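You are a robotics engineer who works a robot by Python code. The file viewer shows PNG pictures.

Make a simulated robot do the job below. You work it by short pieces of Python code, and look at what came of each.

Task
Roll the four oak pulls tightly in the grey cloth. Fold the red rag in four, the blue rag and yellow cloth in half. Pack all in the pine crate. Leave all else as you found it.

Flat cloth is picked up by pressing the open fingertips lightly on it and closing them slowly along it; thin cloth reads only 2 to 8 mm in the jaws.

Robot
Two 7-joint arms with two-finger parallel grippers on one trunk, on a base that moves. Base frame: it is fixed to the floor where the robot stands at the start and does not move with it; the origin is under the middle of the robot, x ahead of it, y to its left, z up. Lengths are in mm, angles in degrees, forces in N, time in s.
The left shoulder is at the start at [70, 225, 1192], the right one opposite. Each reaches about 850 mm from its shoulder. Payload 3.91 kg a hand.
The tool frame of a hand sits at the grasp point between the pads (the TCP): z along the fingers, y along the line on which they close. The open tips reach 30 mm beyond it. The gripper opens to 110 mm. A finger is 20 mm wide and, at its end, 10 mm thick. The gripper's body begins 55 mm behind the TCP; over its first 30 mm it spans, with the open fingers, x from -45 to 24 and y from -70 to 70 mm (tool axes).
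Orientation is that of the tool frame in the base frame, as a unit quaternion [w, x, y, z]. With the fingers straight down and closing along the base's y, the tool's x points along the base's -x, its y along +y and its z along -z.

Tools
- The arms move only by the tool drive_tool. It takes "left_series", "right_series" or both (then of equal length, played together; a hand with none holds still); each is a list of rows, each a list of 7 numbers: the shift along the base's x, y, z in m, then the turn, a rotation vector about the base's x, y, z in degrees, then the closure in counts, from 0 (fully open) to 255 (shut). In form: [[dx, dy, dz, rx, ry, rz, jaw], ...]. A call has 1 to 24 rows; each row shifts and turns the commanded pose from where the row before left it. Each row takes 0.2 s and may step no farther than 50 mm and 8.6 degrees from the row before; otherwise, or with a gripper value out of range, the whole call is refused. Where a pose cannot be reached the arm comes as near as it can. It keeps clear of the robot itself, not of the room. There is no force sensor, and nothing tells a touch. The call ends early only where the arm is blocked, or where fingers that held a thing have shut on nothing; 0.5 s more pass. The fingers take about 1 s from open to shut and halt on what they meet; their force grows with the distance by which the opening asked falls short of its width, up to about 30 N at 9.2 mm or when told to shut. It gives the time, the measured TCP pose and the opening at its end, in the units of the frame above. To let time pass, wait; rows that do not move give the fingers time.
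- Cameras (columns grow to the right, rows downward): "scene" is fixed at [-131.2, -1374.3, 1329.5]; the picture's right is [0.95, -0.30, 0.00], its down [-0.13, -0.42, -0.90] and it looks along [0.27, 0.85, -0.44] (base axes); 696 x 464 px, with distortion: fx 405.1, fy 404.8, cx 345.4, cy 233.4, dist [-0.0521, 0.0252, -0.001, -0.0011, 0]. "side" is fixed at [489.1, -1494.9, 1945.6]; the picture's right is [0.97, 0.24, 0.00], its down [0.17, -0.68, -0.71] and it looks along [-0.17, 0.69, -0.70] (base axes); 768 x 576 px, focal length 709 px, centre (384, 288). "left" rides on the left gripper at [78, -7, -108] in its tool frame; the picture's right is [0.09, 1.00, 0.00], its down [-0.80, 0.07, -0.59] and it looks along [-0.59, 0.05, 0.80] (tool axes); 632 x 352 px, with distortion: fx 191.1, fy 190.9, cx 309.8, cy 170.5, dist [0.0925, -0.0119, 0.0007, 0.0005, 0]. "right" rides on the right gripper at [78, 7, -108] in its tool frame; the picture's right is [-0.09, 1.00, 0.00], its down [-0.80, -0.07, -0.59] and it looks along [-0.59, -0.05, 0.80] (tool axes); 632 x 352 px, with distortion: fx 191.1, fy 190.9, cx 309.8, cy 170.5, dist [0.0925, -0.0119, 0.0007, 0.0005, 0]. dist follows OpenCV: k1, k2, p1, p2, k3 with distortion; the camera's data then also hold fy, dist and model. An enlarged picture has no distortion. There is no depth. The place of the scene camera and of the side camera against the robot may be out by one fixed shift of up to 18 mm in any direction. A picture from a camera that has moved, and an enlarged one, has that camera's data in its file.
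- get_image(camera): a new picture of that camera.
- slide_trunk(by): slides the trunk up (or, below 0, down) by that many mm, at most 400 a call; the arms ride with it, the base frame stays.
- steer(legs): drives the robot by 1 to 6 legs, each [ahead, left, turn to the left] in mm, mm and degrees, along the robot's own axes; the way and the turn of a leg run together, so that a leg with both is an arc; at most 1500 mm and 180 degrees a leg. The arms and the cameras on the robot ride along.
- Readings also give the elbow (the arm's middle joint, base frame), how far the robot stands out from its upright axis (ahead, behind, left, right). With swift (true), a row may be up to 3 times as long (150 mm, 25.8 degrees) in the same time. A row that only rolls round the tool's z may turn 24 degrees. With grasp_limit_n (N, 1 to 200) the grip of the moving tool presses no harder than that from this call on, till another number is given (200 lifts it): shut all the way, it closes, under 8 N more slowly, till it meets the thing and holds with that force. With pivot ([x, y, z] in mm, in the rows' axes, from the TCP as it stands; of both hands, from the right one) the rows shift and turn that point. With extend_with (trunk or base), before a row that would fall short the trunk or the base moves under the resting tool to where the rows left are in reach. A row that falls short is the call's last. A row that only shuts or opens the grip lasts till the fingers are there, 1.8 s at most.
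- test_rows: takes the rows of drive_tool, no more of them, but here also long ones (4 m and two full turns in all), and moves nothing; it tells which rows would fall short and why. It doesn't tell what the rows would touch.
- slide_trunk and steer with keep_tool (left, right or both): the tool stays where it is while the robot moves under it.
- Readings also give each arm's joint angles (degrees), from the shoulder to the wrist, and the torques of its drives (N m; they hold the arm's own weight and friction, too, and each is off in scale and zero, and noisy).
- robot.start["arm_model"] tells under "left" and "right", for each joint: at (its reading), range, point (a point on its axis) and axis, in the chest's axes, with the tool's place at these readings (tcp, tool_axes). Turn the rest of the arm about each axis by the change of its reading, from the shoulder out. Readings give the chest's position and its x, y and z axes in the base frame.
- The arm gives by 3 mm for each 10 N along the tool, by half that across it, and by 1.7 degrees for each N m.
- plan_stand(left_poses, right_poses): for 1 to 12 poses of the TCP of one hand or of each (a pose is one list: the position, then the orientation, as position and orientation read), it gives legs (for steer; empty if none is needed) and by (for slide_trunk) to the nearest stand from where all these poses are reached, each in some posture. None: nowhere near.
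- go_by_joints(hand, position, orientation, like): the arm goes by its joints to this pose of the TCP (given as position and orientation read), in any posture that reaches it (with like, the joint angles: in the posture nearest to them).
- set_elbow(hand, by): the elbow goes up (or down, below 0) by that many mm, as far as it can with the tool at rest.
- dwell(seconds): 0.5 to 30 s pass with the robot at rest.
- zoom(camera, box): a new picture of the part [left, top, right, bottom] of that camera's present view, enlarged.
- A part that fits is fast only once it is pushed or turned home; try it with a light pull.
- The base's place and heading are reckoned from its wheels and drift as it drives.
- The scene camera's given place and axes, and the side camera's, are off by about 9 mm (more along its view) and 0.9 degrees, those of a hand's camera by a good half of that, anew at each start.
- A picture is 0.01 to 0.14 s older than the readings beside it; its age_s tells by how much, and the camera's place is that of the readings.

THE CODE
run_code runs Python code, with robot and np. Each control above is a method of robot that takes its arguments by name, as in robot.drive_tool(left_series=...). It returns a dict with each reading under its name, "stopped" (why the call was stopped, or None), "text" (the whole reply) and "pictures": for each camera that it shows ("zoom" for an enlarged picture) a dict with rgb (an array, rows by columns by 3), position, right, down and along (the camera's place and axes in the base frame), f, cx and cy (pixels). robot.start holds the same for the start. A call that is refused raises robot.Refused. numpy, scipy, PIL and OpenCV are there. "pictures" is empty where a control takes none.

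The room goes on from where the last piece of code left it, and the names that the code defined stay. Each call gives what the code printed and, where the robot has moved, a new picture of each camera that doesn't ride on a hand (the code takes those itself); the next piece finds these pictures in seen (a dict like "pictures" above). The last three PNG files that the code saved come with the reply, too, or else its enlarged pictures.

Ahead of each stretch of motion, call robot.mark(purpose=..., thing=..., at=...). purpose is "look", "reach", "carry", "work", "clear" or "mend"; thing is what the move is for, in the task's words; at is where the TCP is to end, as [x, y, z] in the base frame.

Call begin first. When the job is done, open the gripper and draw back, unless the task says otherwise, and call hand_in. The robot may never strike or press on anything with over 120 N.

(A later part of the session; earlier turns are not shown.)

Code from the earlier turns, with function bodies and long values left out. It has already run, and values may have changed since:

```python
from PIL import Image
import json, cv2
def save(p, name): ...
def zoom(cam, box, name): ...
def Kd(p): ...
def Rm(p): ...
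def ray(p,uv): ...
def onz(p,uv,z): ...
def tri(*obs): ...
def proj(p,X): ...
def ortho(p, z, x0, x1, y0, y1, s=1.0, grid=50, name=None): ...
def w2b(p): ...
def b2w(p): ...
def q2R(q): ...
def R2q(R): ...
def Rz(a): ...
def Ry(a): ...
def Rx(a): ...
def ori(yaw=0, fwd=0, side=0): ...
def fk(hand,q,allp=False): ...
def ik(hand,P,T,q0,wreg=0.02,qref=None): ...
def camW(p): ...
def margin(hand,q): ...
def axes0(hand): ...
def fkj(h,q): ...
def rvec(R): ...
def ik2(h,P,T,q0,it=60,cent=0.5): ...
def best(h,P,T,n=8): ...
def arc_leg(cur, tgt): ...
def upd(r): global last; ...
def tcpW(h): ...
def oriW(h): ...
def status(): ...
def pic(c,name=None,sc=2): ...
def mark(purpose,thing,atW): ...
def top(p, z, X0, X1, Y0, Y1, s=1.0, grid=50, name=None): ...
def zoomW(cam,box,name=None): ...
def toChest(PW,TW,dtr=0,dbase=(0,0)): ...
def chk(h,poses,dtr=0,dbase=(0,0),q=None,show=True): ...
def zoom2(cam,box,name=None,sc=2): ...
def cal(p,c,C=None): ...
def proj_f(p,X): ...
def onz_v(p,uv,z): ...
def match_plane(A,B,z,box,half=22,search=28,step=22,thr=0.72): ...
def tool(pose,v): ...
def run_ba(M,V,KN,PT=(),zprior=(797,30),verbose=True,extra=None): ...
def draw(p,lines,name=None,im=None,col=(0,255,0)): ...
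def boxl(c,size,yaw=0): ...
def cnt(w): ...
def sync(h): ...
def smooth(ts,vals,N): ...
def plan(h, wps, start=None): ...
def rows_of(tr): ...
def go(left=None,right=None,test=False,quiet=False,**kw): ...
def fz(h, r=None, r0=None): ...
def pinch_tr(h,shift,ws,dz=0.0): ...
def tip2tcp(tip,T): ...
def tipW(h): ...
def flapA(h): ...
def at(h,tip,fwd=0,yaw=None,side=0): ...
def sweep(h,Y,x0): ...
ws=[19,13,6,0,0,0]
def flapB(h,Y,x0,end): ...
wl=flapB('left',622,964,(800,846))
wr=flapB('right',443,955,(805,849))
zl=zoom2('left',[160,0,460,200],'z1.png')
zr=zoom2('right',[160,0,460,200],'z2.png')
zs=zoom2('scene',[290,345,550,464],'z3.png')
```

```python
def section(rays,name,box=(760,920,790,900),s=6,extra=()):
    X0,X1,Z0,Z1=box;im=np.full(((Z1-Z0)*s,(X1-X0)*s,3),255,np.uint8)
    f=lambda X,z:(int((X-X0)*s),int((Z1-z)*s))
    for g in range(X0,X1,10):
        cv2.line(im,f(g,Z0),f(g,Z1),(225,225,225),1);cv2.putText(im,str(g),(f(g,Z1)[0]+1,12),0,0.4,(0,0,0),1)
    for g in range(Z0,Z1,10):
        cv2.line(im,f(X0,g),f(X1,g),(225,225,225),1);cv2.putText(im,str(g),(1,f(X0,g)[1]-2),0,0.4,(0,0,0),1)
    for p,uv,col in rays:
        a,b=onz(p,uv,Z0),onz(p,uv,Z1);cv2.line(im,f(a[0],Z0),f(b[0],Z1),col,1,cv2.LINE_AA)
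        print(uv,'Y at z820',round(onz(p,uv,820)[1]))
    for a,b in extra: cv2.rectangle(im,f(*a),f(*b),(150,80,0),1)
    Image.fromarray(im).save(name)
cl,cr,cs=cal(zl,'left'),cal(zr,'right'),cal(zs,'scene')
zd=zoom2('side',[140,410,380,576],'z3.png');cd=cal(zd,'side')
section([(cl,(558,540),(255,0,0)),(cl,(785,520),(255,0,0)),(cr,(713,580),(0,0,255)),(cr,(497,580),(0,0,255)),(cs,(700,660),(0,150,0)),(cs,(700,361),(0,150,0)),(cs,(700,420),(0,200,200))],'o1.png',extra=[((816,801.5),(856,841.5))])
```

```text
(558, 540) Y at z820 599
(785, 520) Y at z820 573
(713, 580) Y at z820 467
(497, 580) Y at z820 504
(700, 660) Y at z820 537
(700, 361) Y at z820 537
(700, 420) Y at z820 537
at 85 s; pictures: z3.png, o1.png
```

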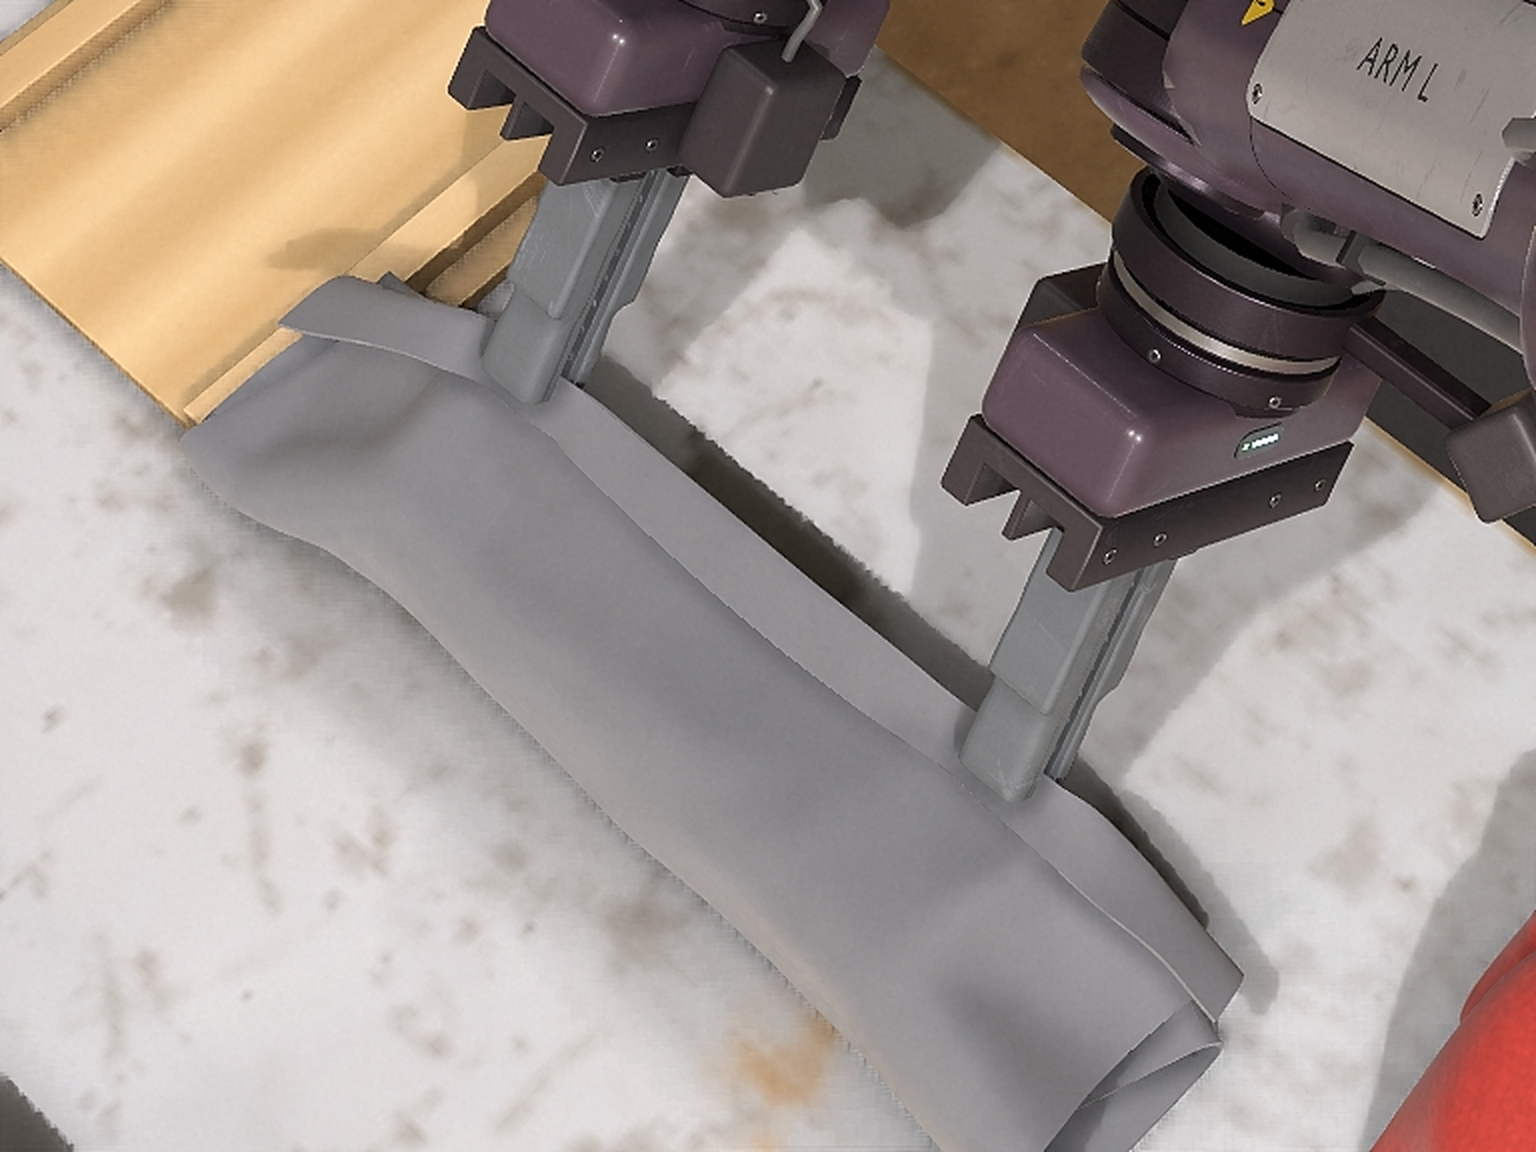

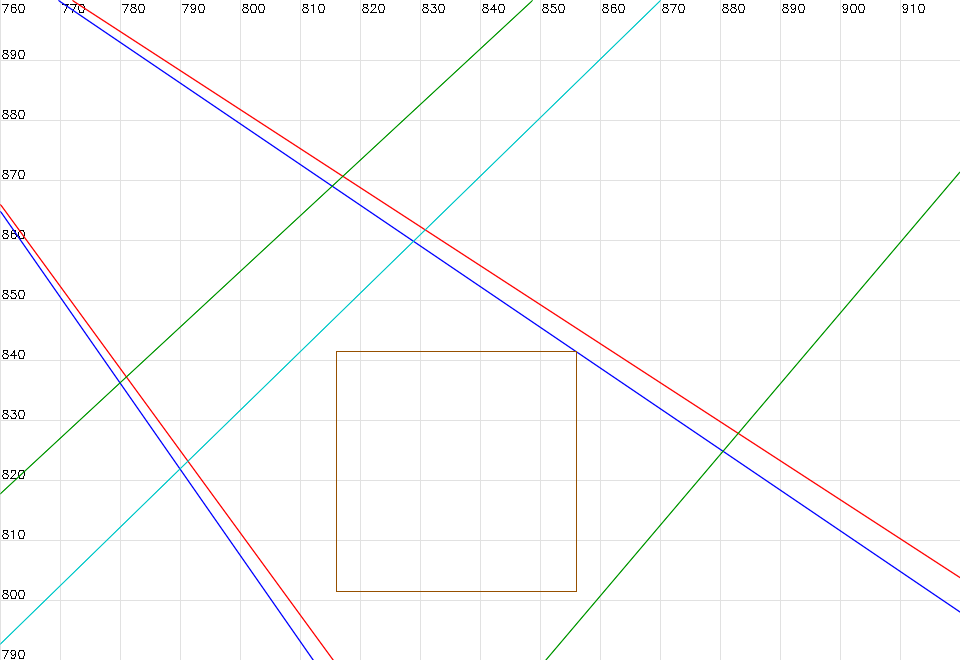

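```python
mark('work','grey cloth',at('right',[798,443,841],45)[0])
go(left=[(3,*at('left',[794,622,838],45),0)],right=[(3,*at('right',[797,443,841],45),0)])
zl=zoom2('left',[160,0,460,200],'z1.png');zs=zoom2('scene',[290,345,550,464],'z2.png');zd=zoom2('side',[140,410,380,576],'z3.png');zr=zoom2('right',[160,0,460,200])
```

```text
left t 86.5 [770.3 623.9 859.8] off [-2.4  1.9  0.6] rot [-0.   0.1  0.1] w 2.0 q [77, 19, -141, 115, -32, -78, 80] tq [12.73, -0.39, 5.63, 2.79, 0.15, -0.69, 0.09]
right t 86.5 [774.9 443.9 862.7] off [-0.9  0.9  0.5] rot [ 0.  -0.2 -0.1] w 2.0 q [72, 14, -132, 110, -53, -77, 93] tq [15.68, -0.36, 4.57, 5.24, -0.01, -0.9, 0.03]
at 87 s; pictures: scene, side, z1.png, z2.png, z3.png
```

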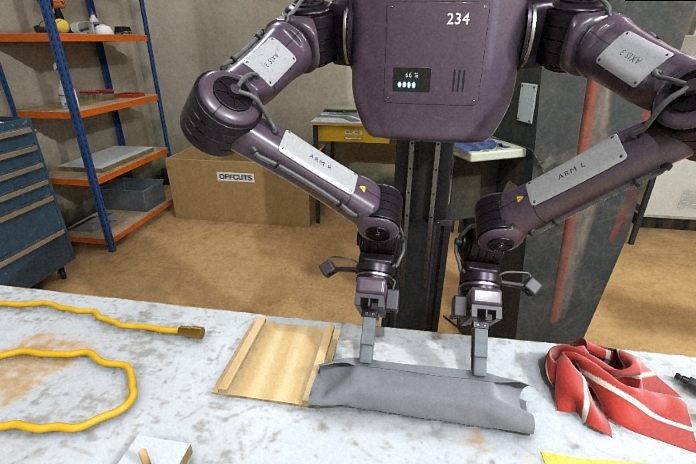

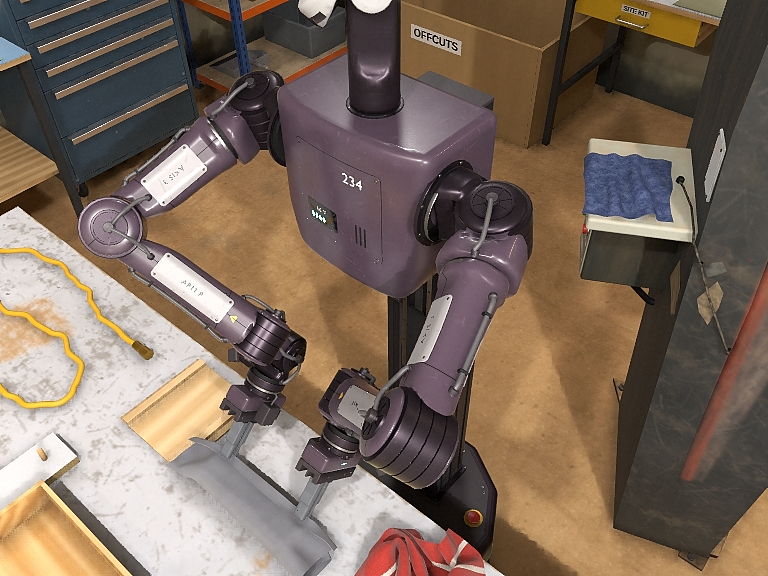

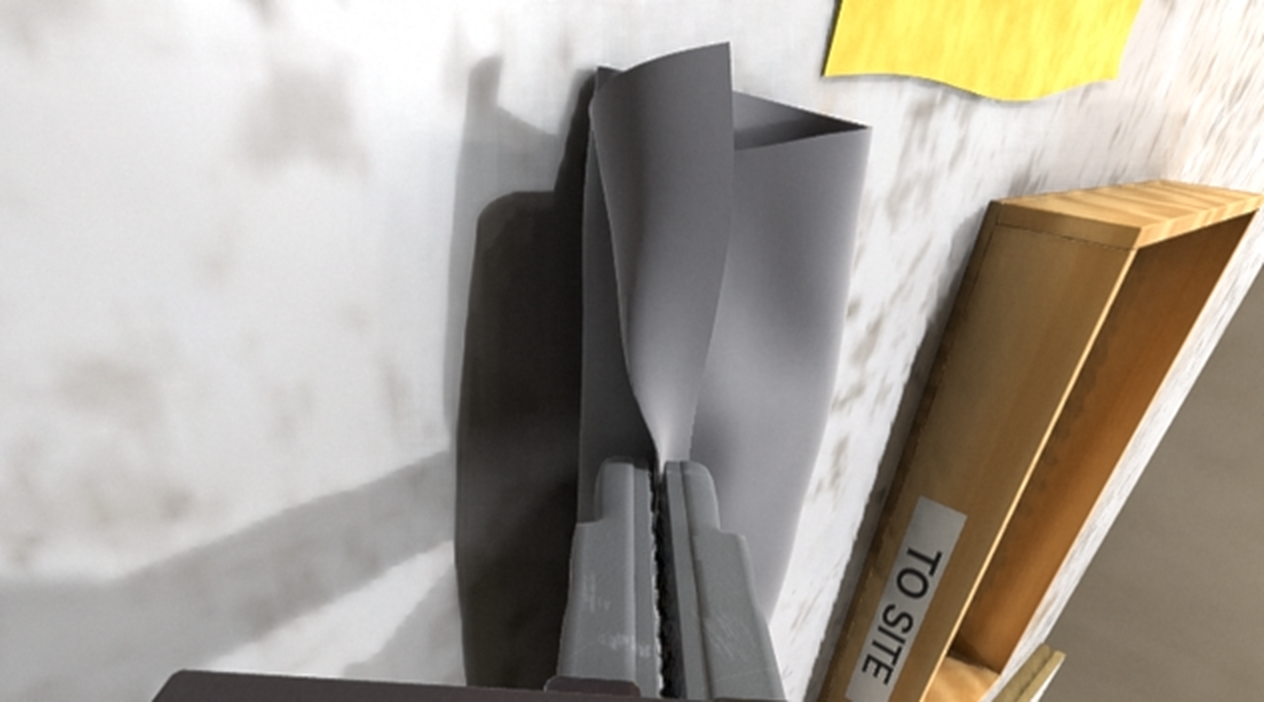

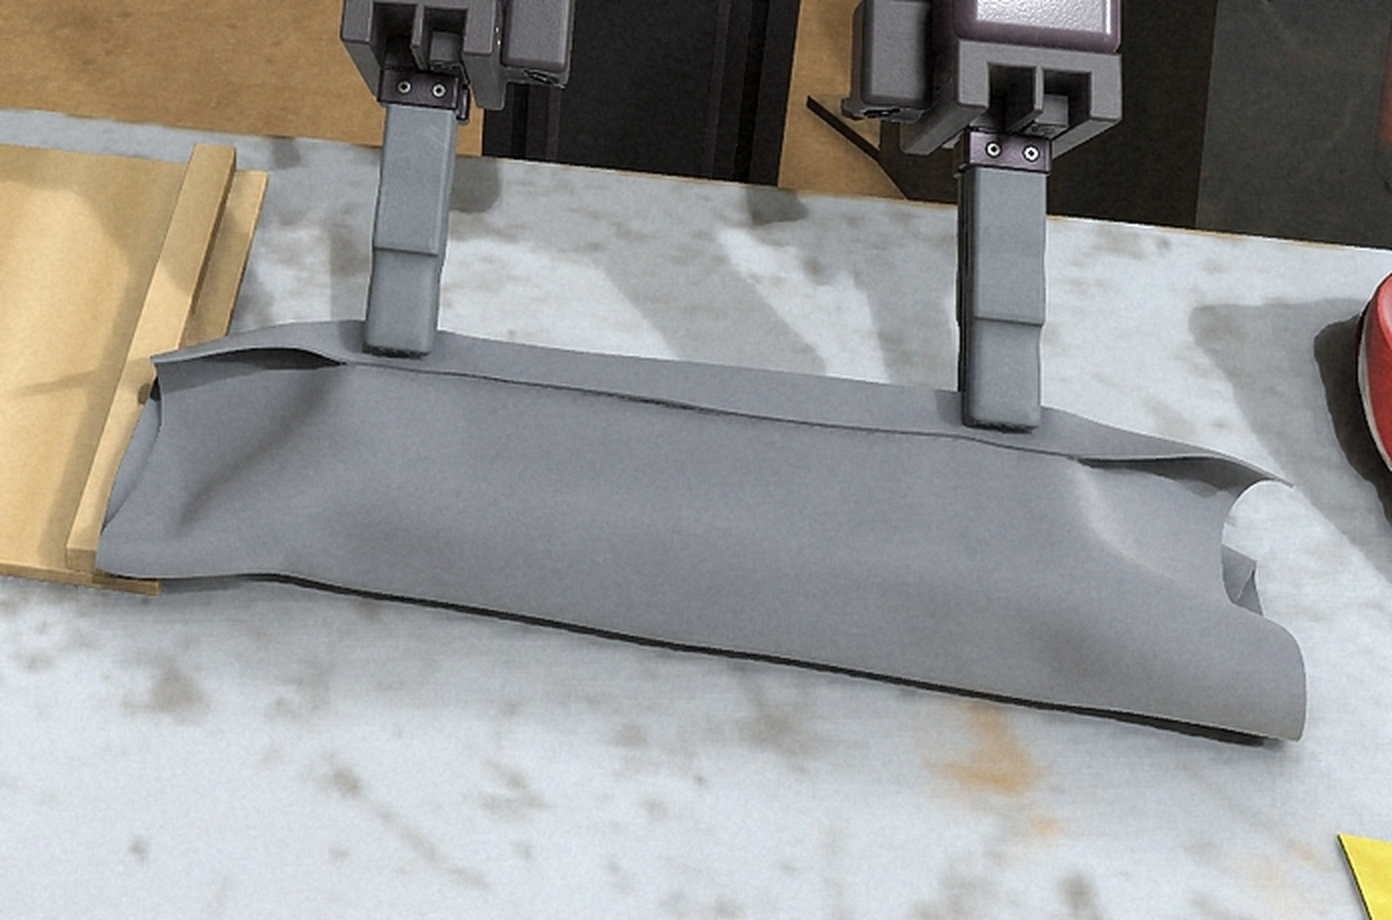

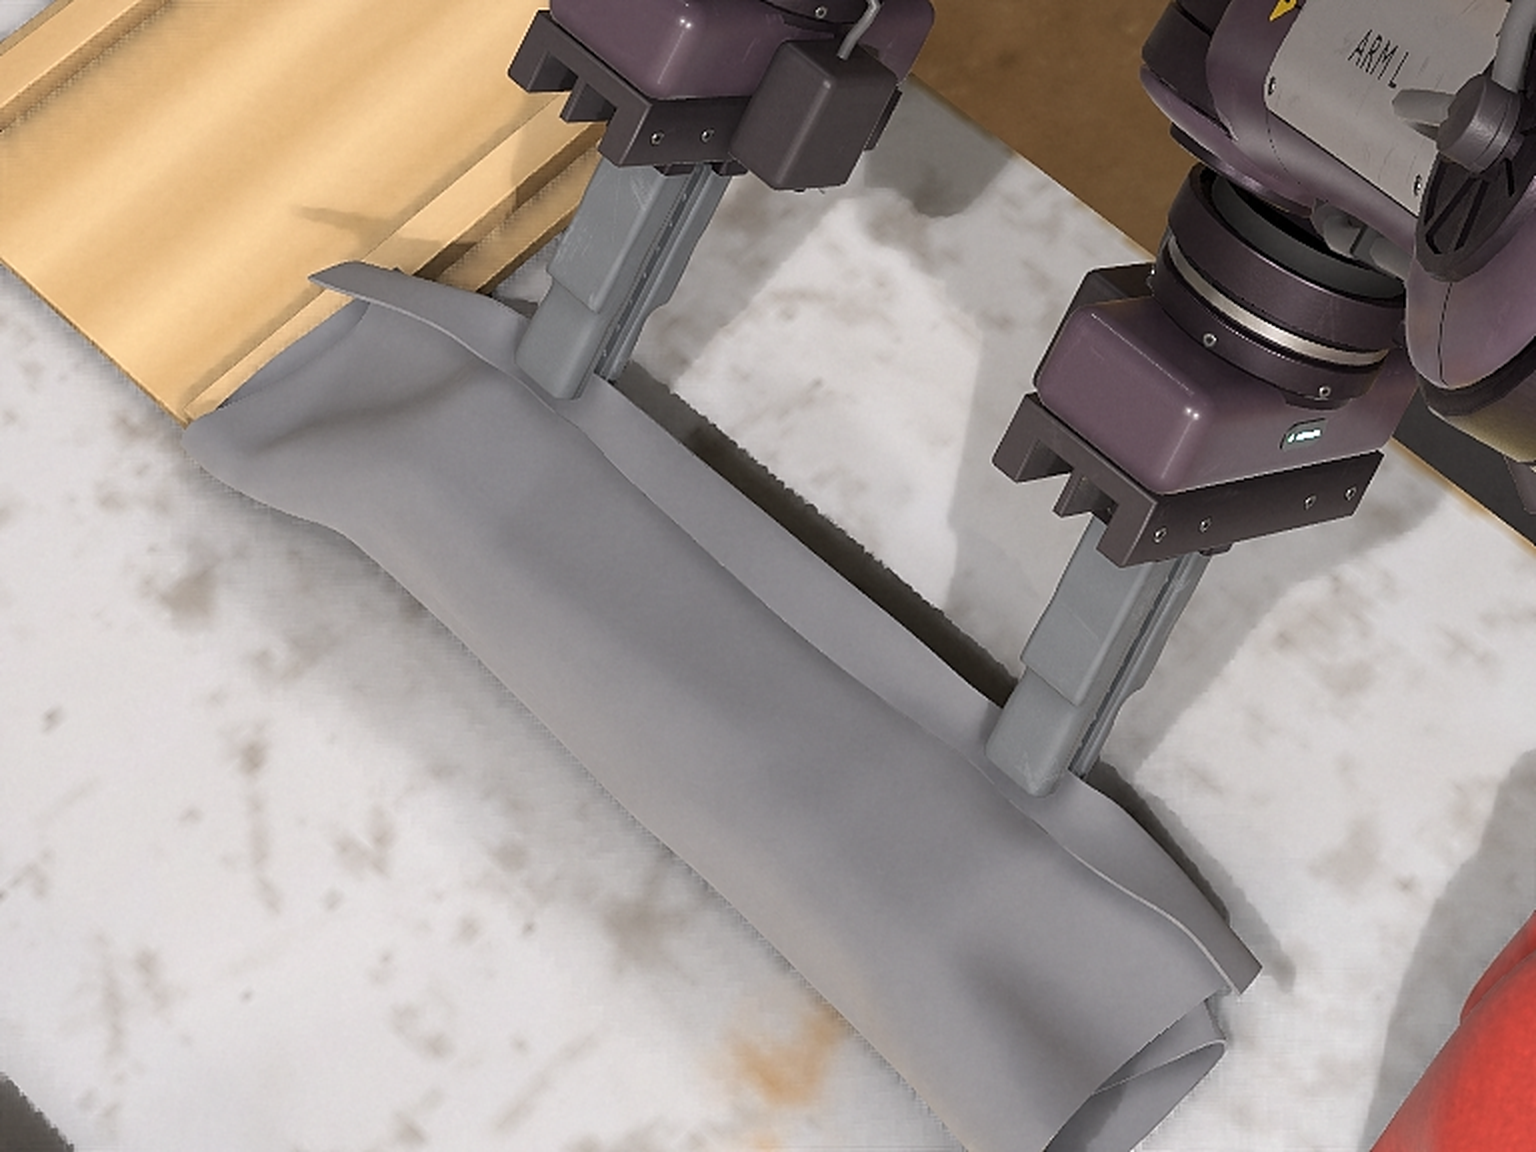

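```python
cl,cr,cs,cd=cal(zl,'left'),cal(zr,'right'),cal(zs,'scene'),cal(zd,'side')
save(zr,'z2.png')
section([(cl,(580,520),(255,0,0)),(cl,(793,540),(255,0,0)),(cs,(700,645),(0,150,0)),(cs,(700,365),(0,150,0)),(cs,(700,408),(0,200,200)),(cd,(660,835),(200,0,200)),(cd,(820,550),(200,0,200)),(cd,(760,600),(250,150,0))],'o1.png',extra=[((812,801.5),(852,841.5))])
```

```text
(580, 520) Y at z820 610
(793, 540) Y at z820 560
(700, 645) Y at z820 537
(700, 365) Y at z820 537
(700, 408) Y at z820 537
(660, 835) Y at z820 556
(820, 550) Y at z820 526
(760, 600) Y at z820 525
at 87 s; pictures: z2.png, o1.png
```

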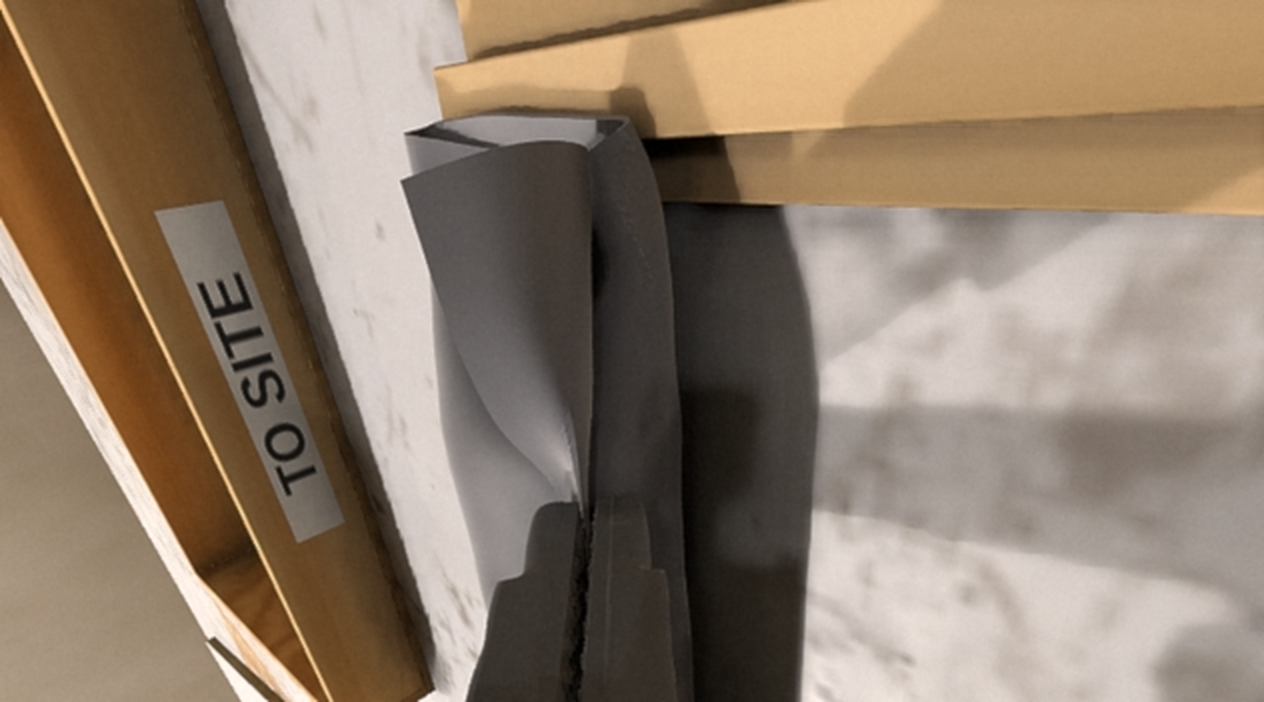

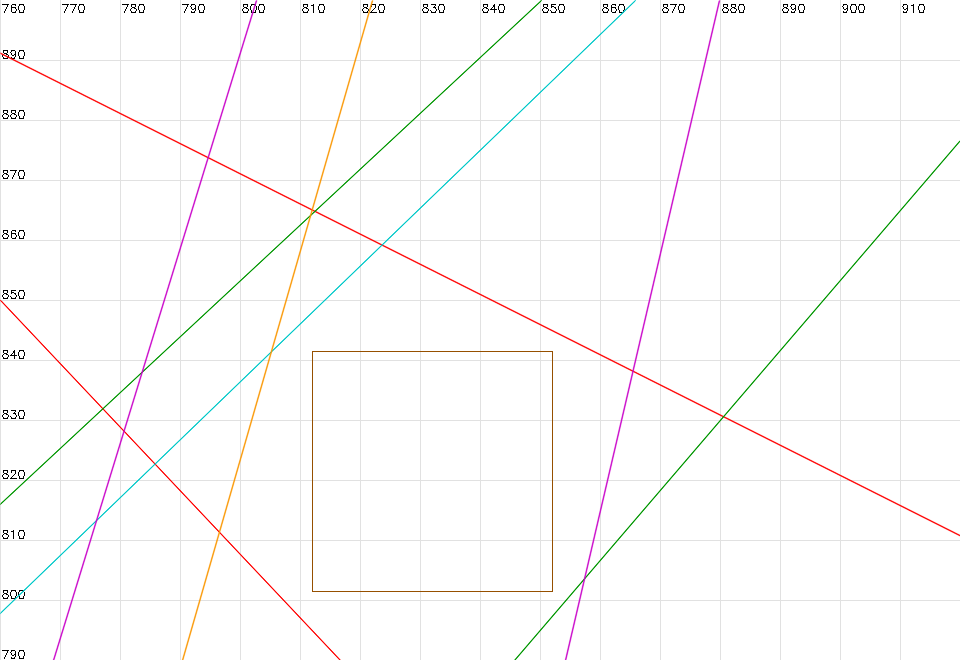

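```python
mark('clear','grey cloth',[800,443,895])
def rel(h,Y,x,z): return [(2,*at(h,[x-3,Y,z],45),36),(3,*at(h,[786,Y,856],25),40),(4,*at(h,[798,Y,866],0),44)]
go(left=rel('left',622,794,838),right=rel('right',443,797,841))
zl=zoom2('left',[160,0,460,200],'z1.png');zr=zoom2('right',[160,0,460,200],'z2.png');zs=zoom2('scene',[290,345,550,464],'z3.png');zd=zoom2('side',[140,410,380,576])
```

```text
left t 88.9 [795.5 624.1 897.1] off [-2.5  2.1  1.1] rot [-0.2 -0.1 -0. ] w 43.6 q [79, 32, -111, 106, -66, -16, 73] tq [15.33, -0.24, 8.98, 1.48, -0.11, 0.0, 0.07]
right t 88.9 [797.6 443.8 896.6] off [-0.4  0.8  0.6] rot [0.1 0.2 0.1] w 43.6 q [82, 24, -114, 102, -65, -13, 77] tq [20.01, 0.2, 6.34, 2.61, 0.13, -0.08, 0.01]
at 89 s; pictures: scene, side, z1.png, z2.png, z3.png
```

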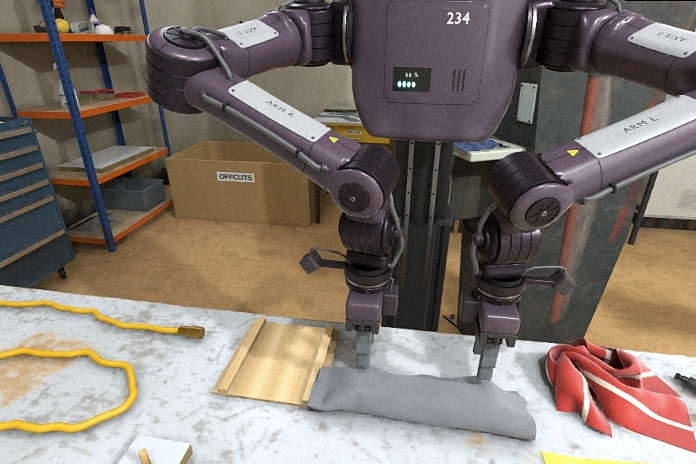

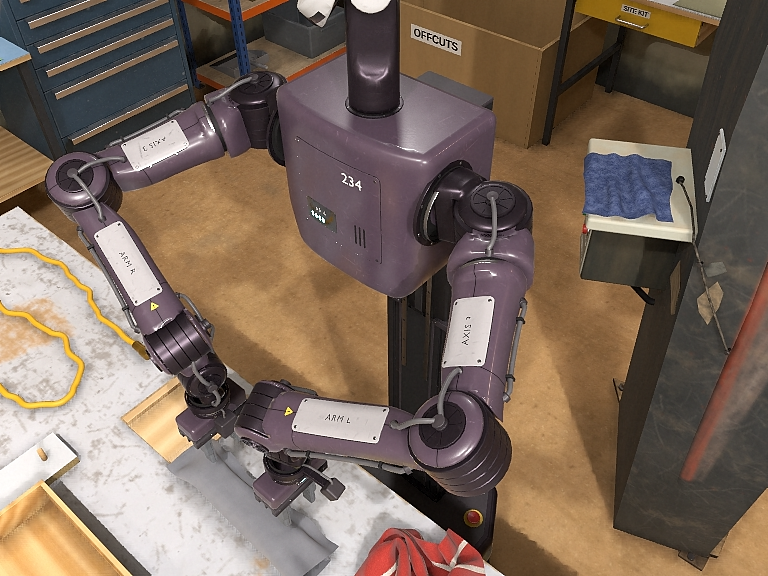

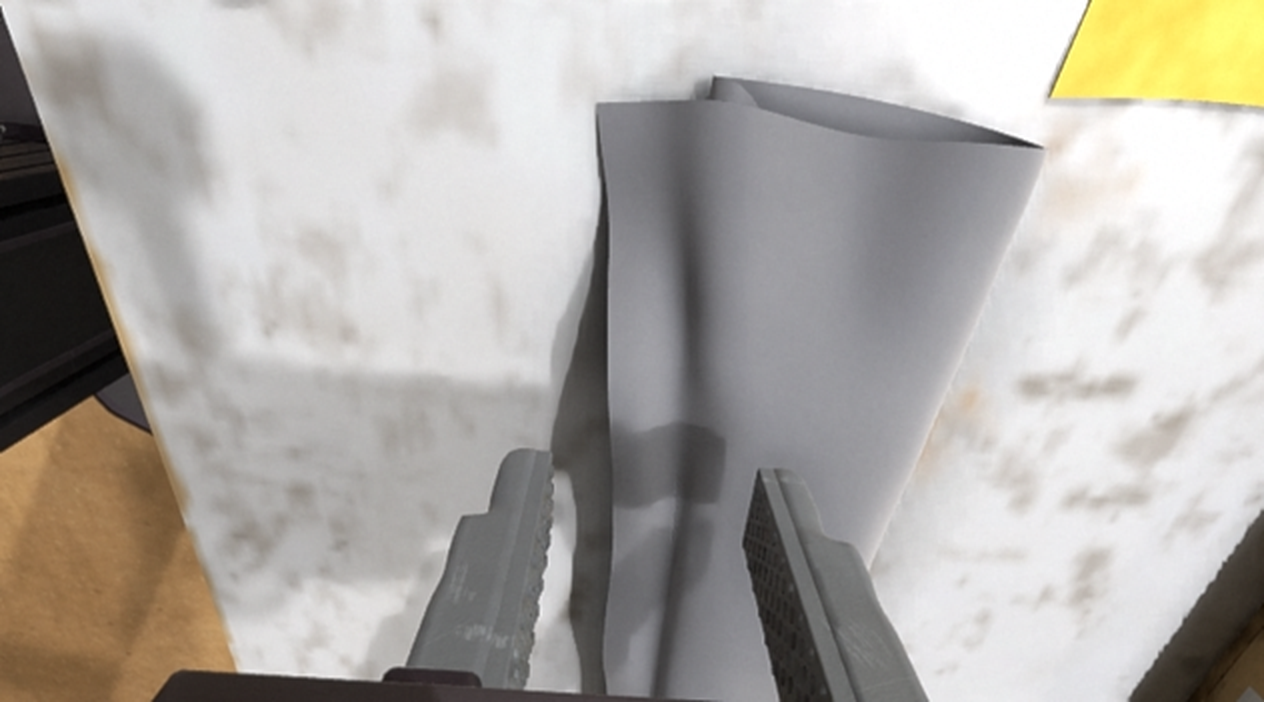

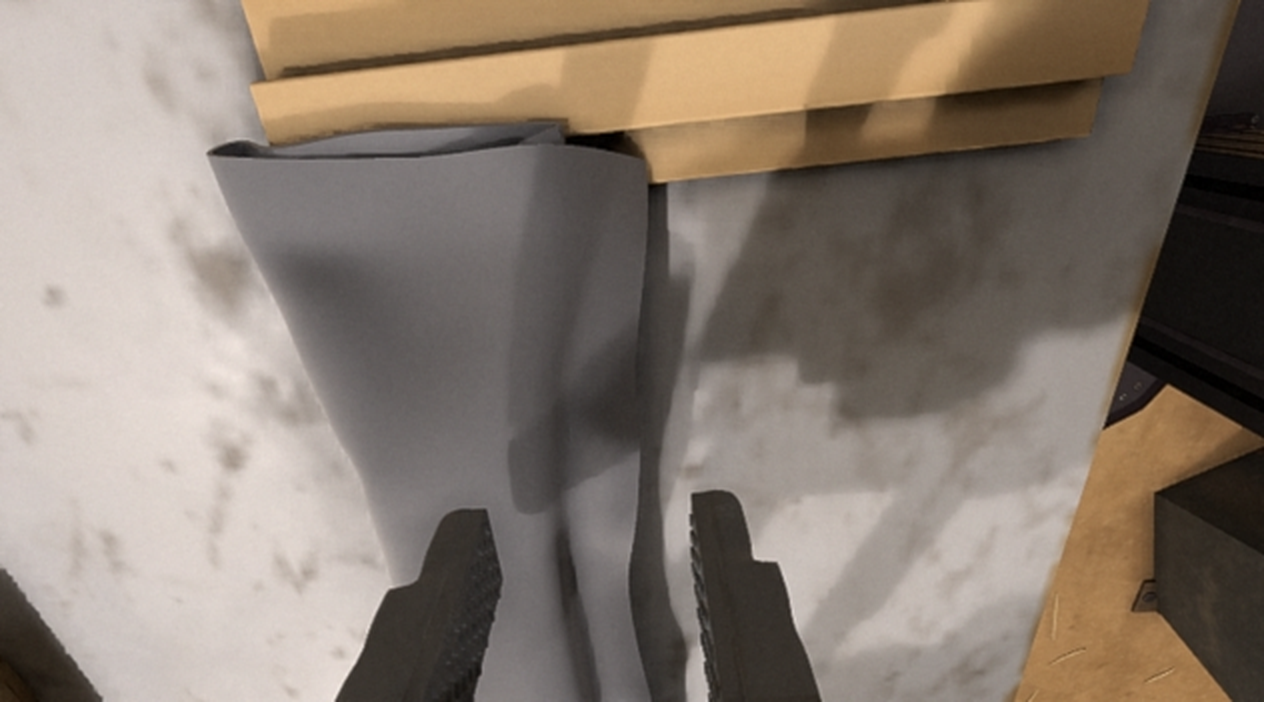

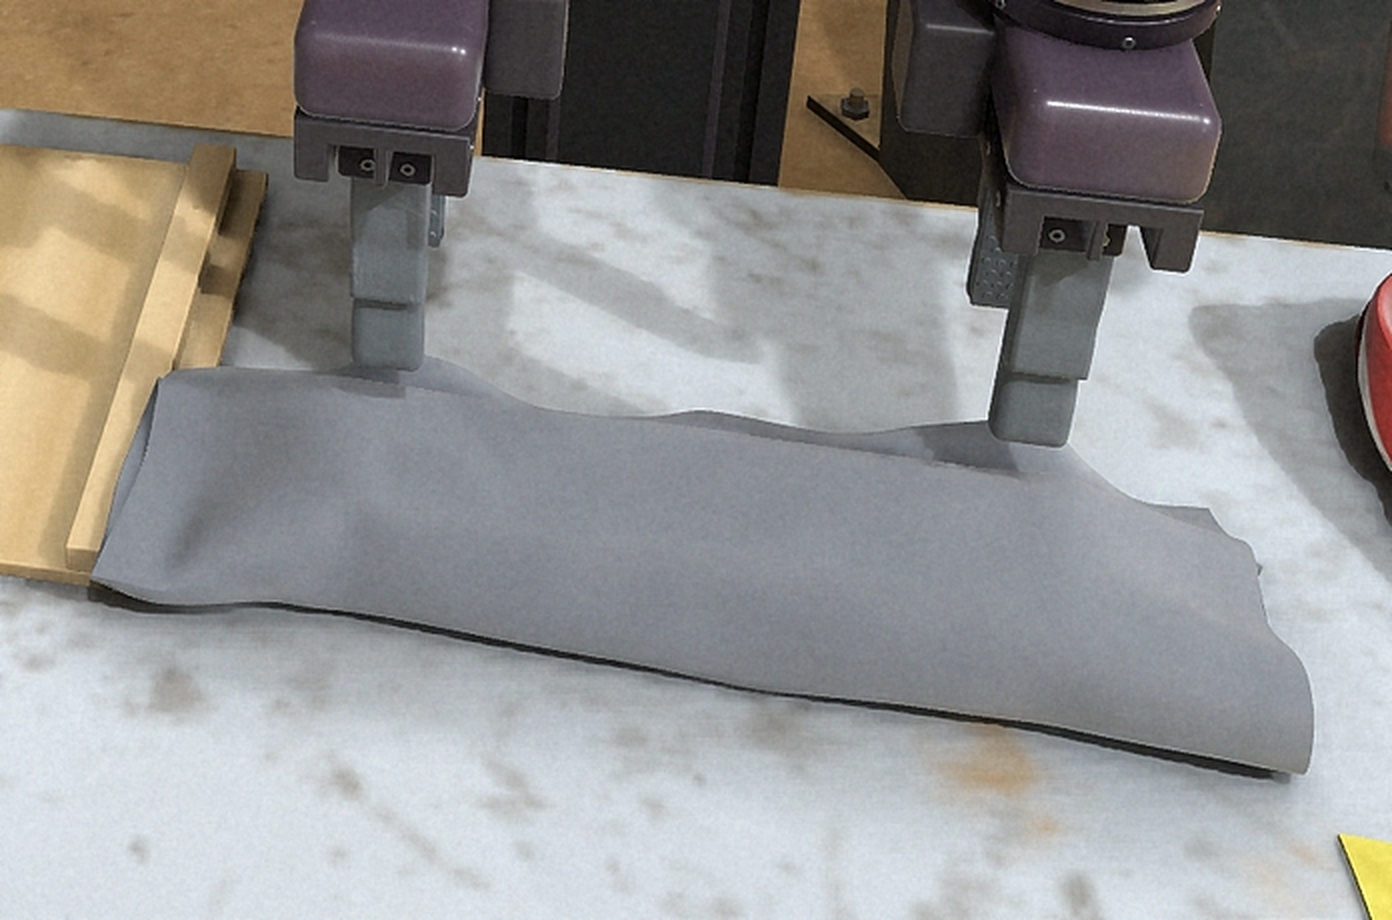

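```python
cl,cr,cs,cd=cal(zl,'left'),cal(zr,'right'),cal(zs,'scene'),cal(zd,'side')
save(zd,'z3.png')
section([(cl,(611,540),(255,0,0)),(cl,(688,540),(255,120,120)),(cl,(878,560),(255,0,0)),(cr,(632,580),(0,0,255)),(cr,(570,580),(120,120,255)),(cr,(385,570),(0,0,255)),(cs,(960,715),(0,150,0)),(cs,(970,422),(0,150,0)),(cs,(960,467),(0,200,200)),(cs,(440,360),(0,150,0))],'o1.png',extra=[((812,801.5),(852,841.5))])
```

```text
(611, 540) Y at z820 581
(688, 540) Y at z820 583
(878, 560) Y at z820 581
(632, 580) Y at z820 489
(570, 580) Y at z820 487
(385, 570) Y at z820 479
(960, 715) Y at z820 605
(970, 422) Y at z820 619
(960, 467) Y at z820 614
(440, 360) Y at z820 455
at 89 s; pictures: z3.png, o1.png
```

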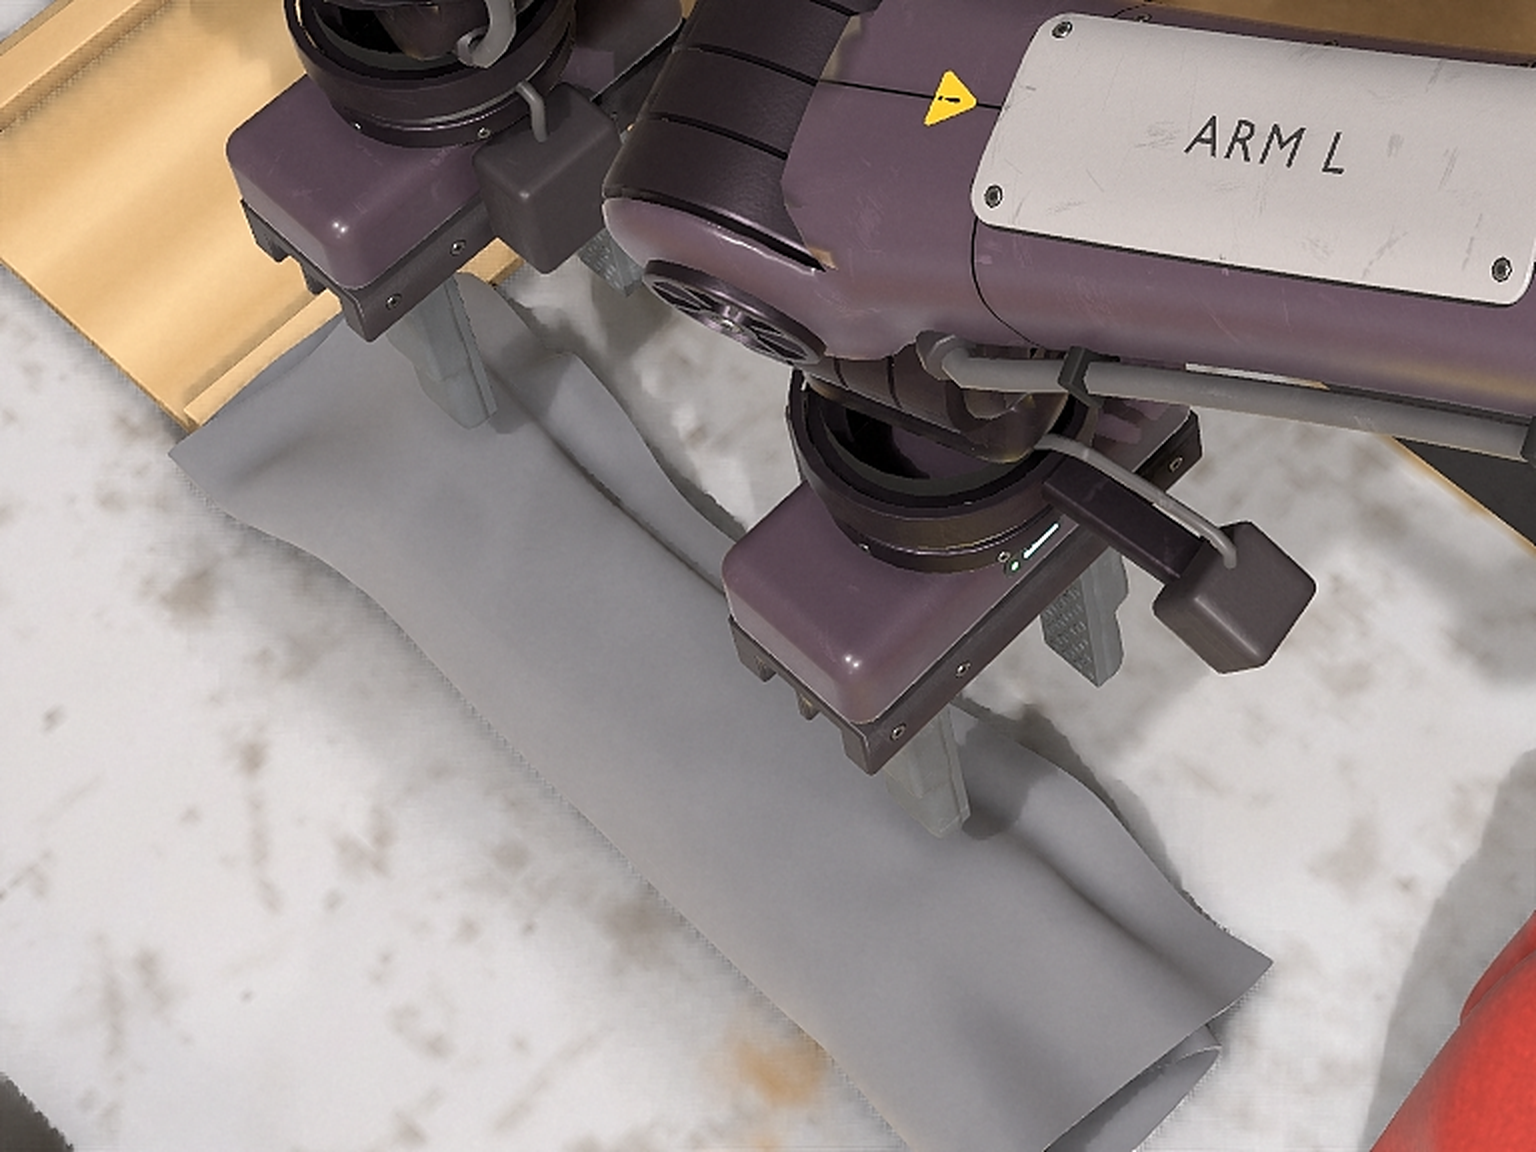

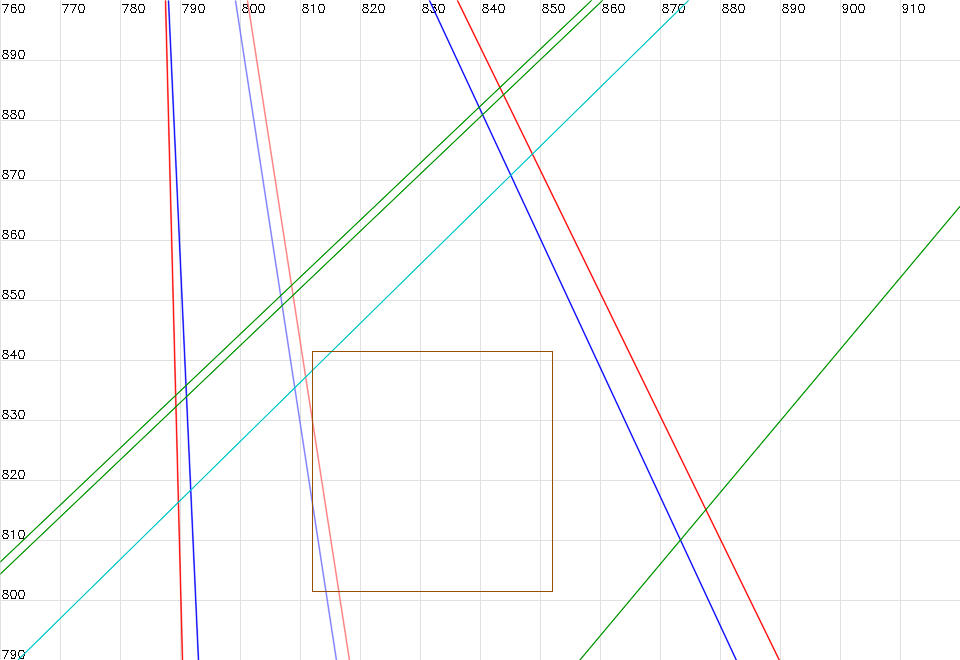

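```python
mark('work','grey cloth',[851,463,840.5])
def stroke(h,Y,dx): return [(4,*at(h,[847+dx,Y,858]),74),(2,*at(h,[848.5+dx,Y,842]),74),(6,*at(h,[852+dx,Y,810.5]),74)]
go(left=stroke('left',601.5,1.8),right=stroke('right',463,0.3))
zl=zoom2('left',[160,0,460,200],'z1.png');zr=zoom2('right',[160,0,460,200],'z2.png');zs=zoom2('scene',[290,345,550,464],'z3.png');zd=zoom2('side',[140,410,380,576])
```

```text
left t 91.6 [851.6 603.3 840.6] off [-2.2  1.8  0.1] rot [-0.1 -0.  -0.2] w 74.8 q [73, 23, -111, 85, -61, -13, 63] tq [16.41, 0.22, 8.41, 1.26, 0.16, -0.22, 0.07]
right t 91.6 [851.4 463.8 840.5] off [-0.9  0.8  0. ] rot [-0.   0.1  0.1] w 74.8 q [76, 15, -115, 82, -60, -10, 67] tq [22.49, -0.07, 6.52, 1.63, 0.14, -0.11, -0.04]
at 92 s; pictures: scene, side, z1.png, z2.png, z3.png
```

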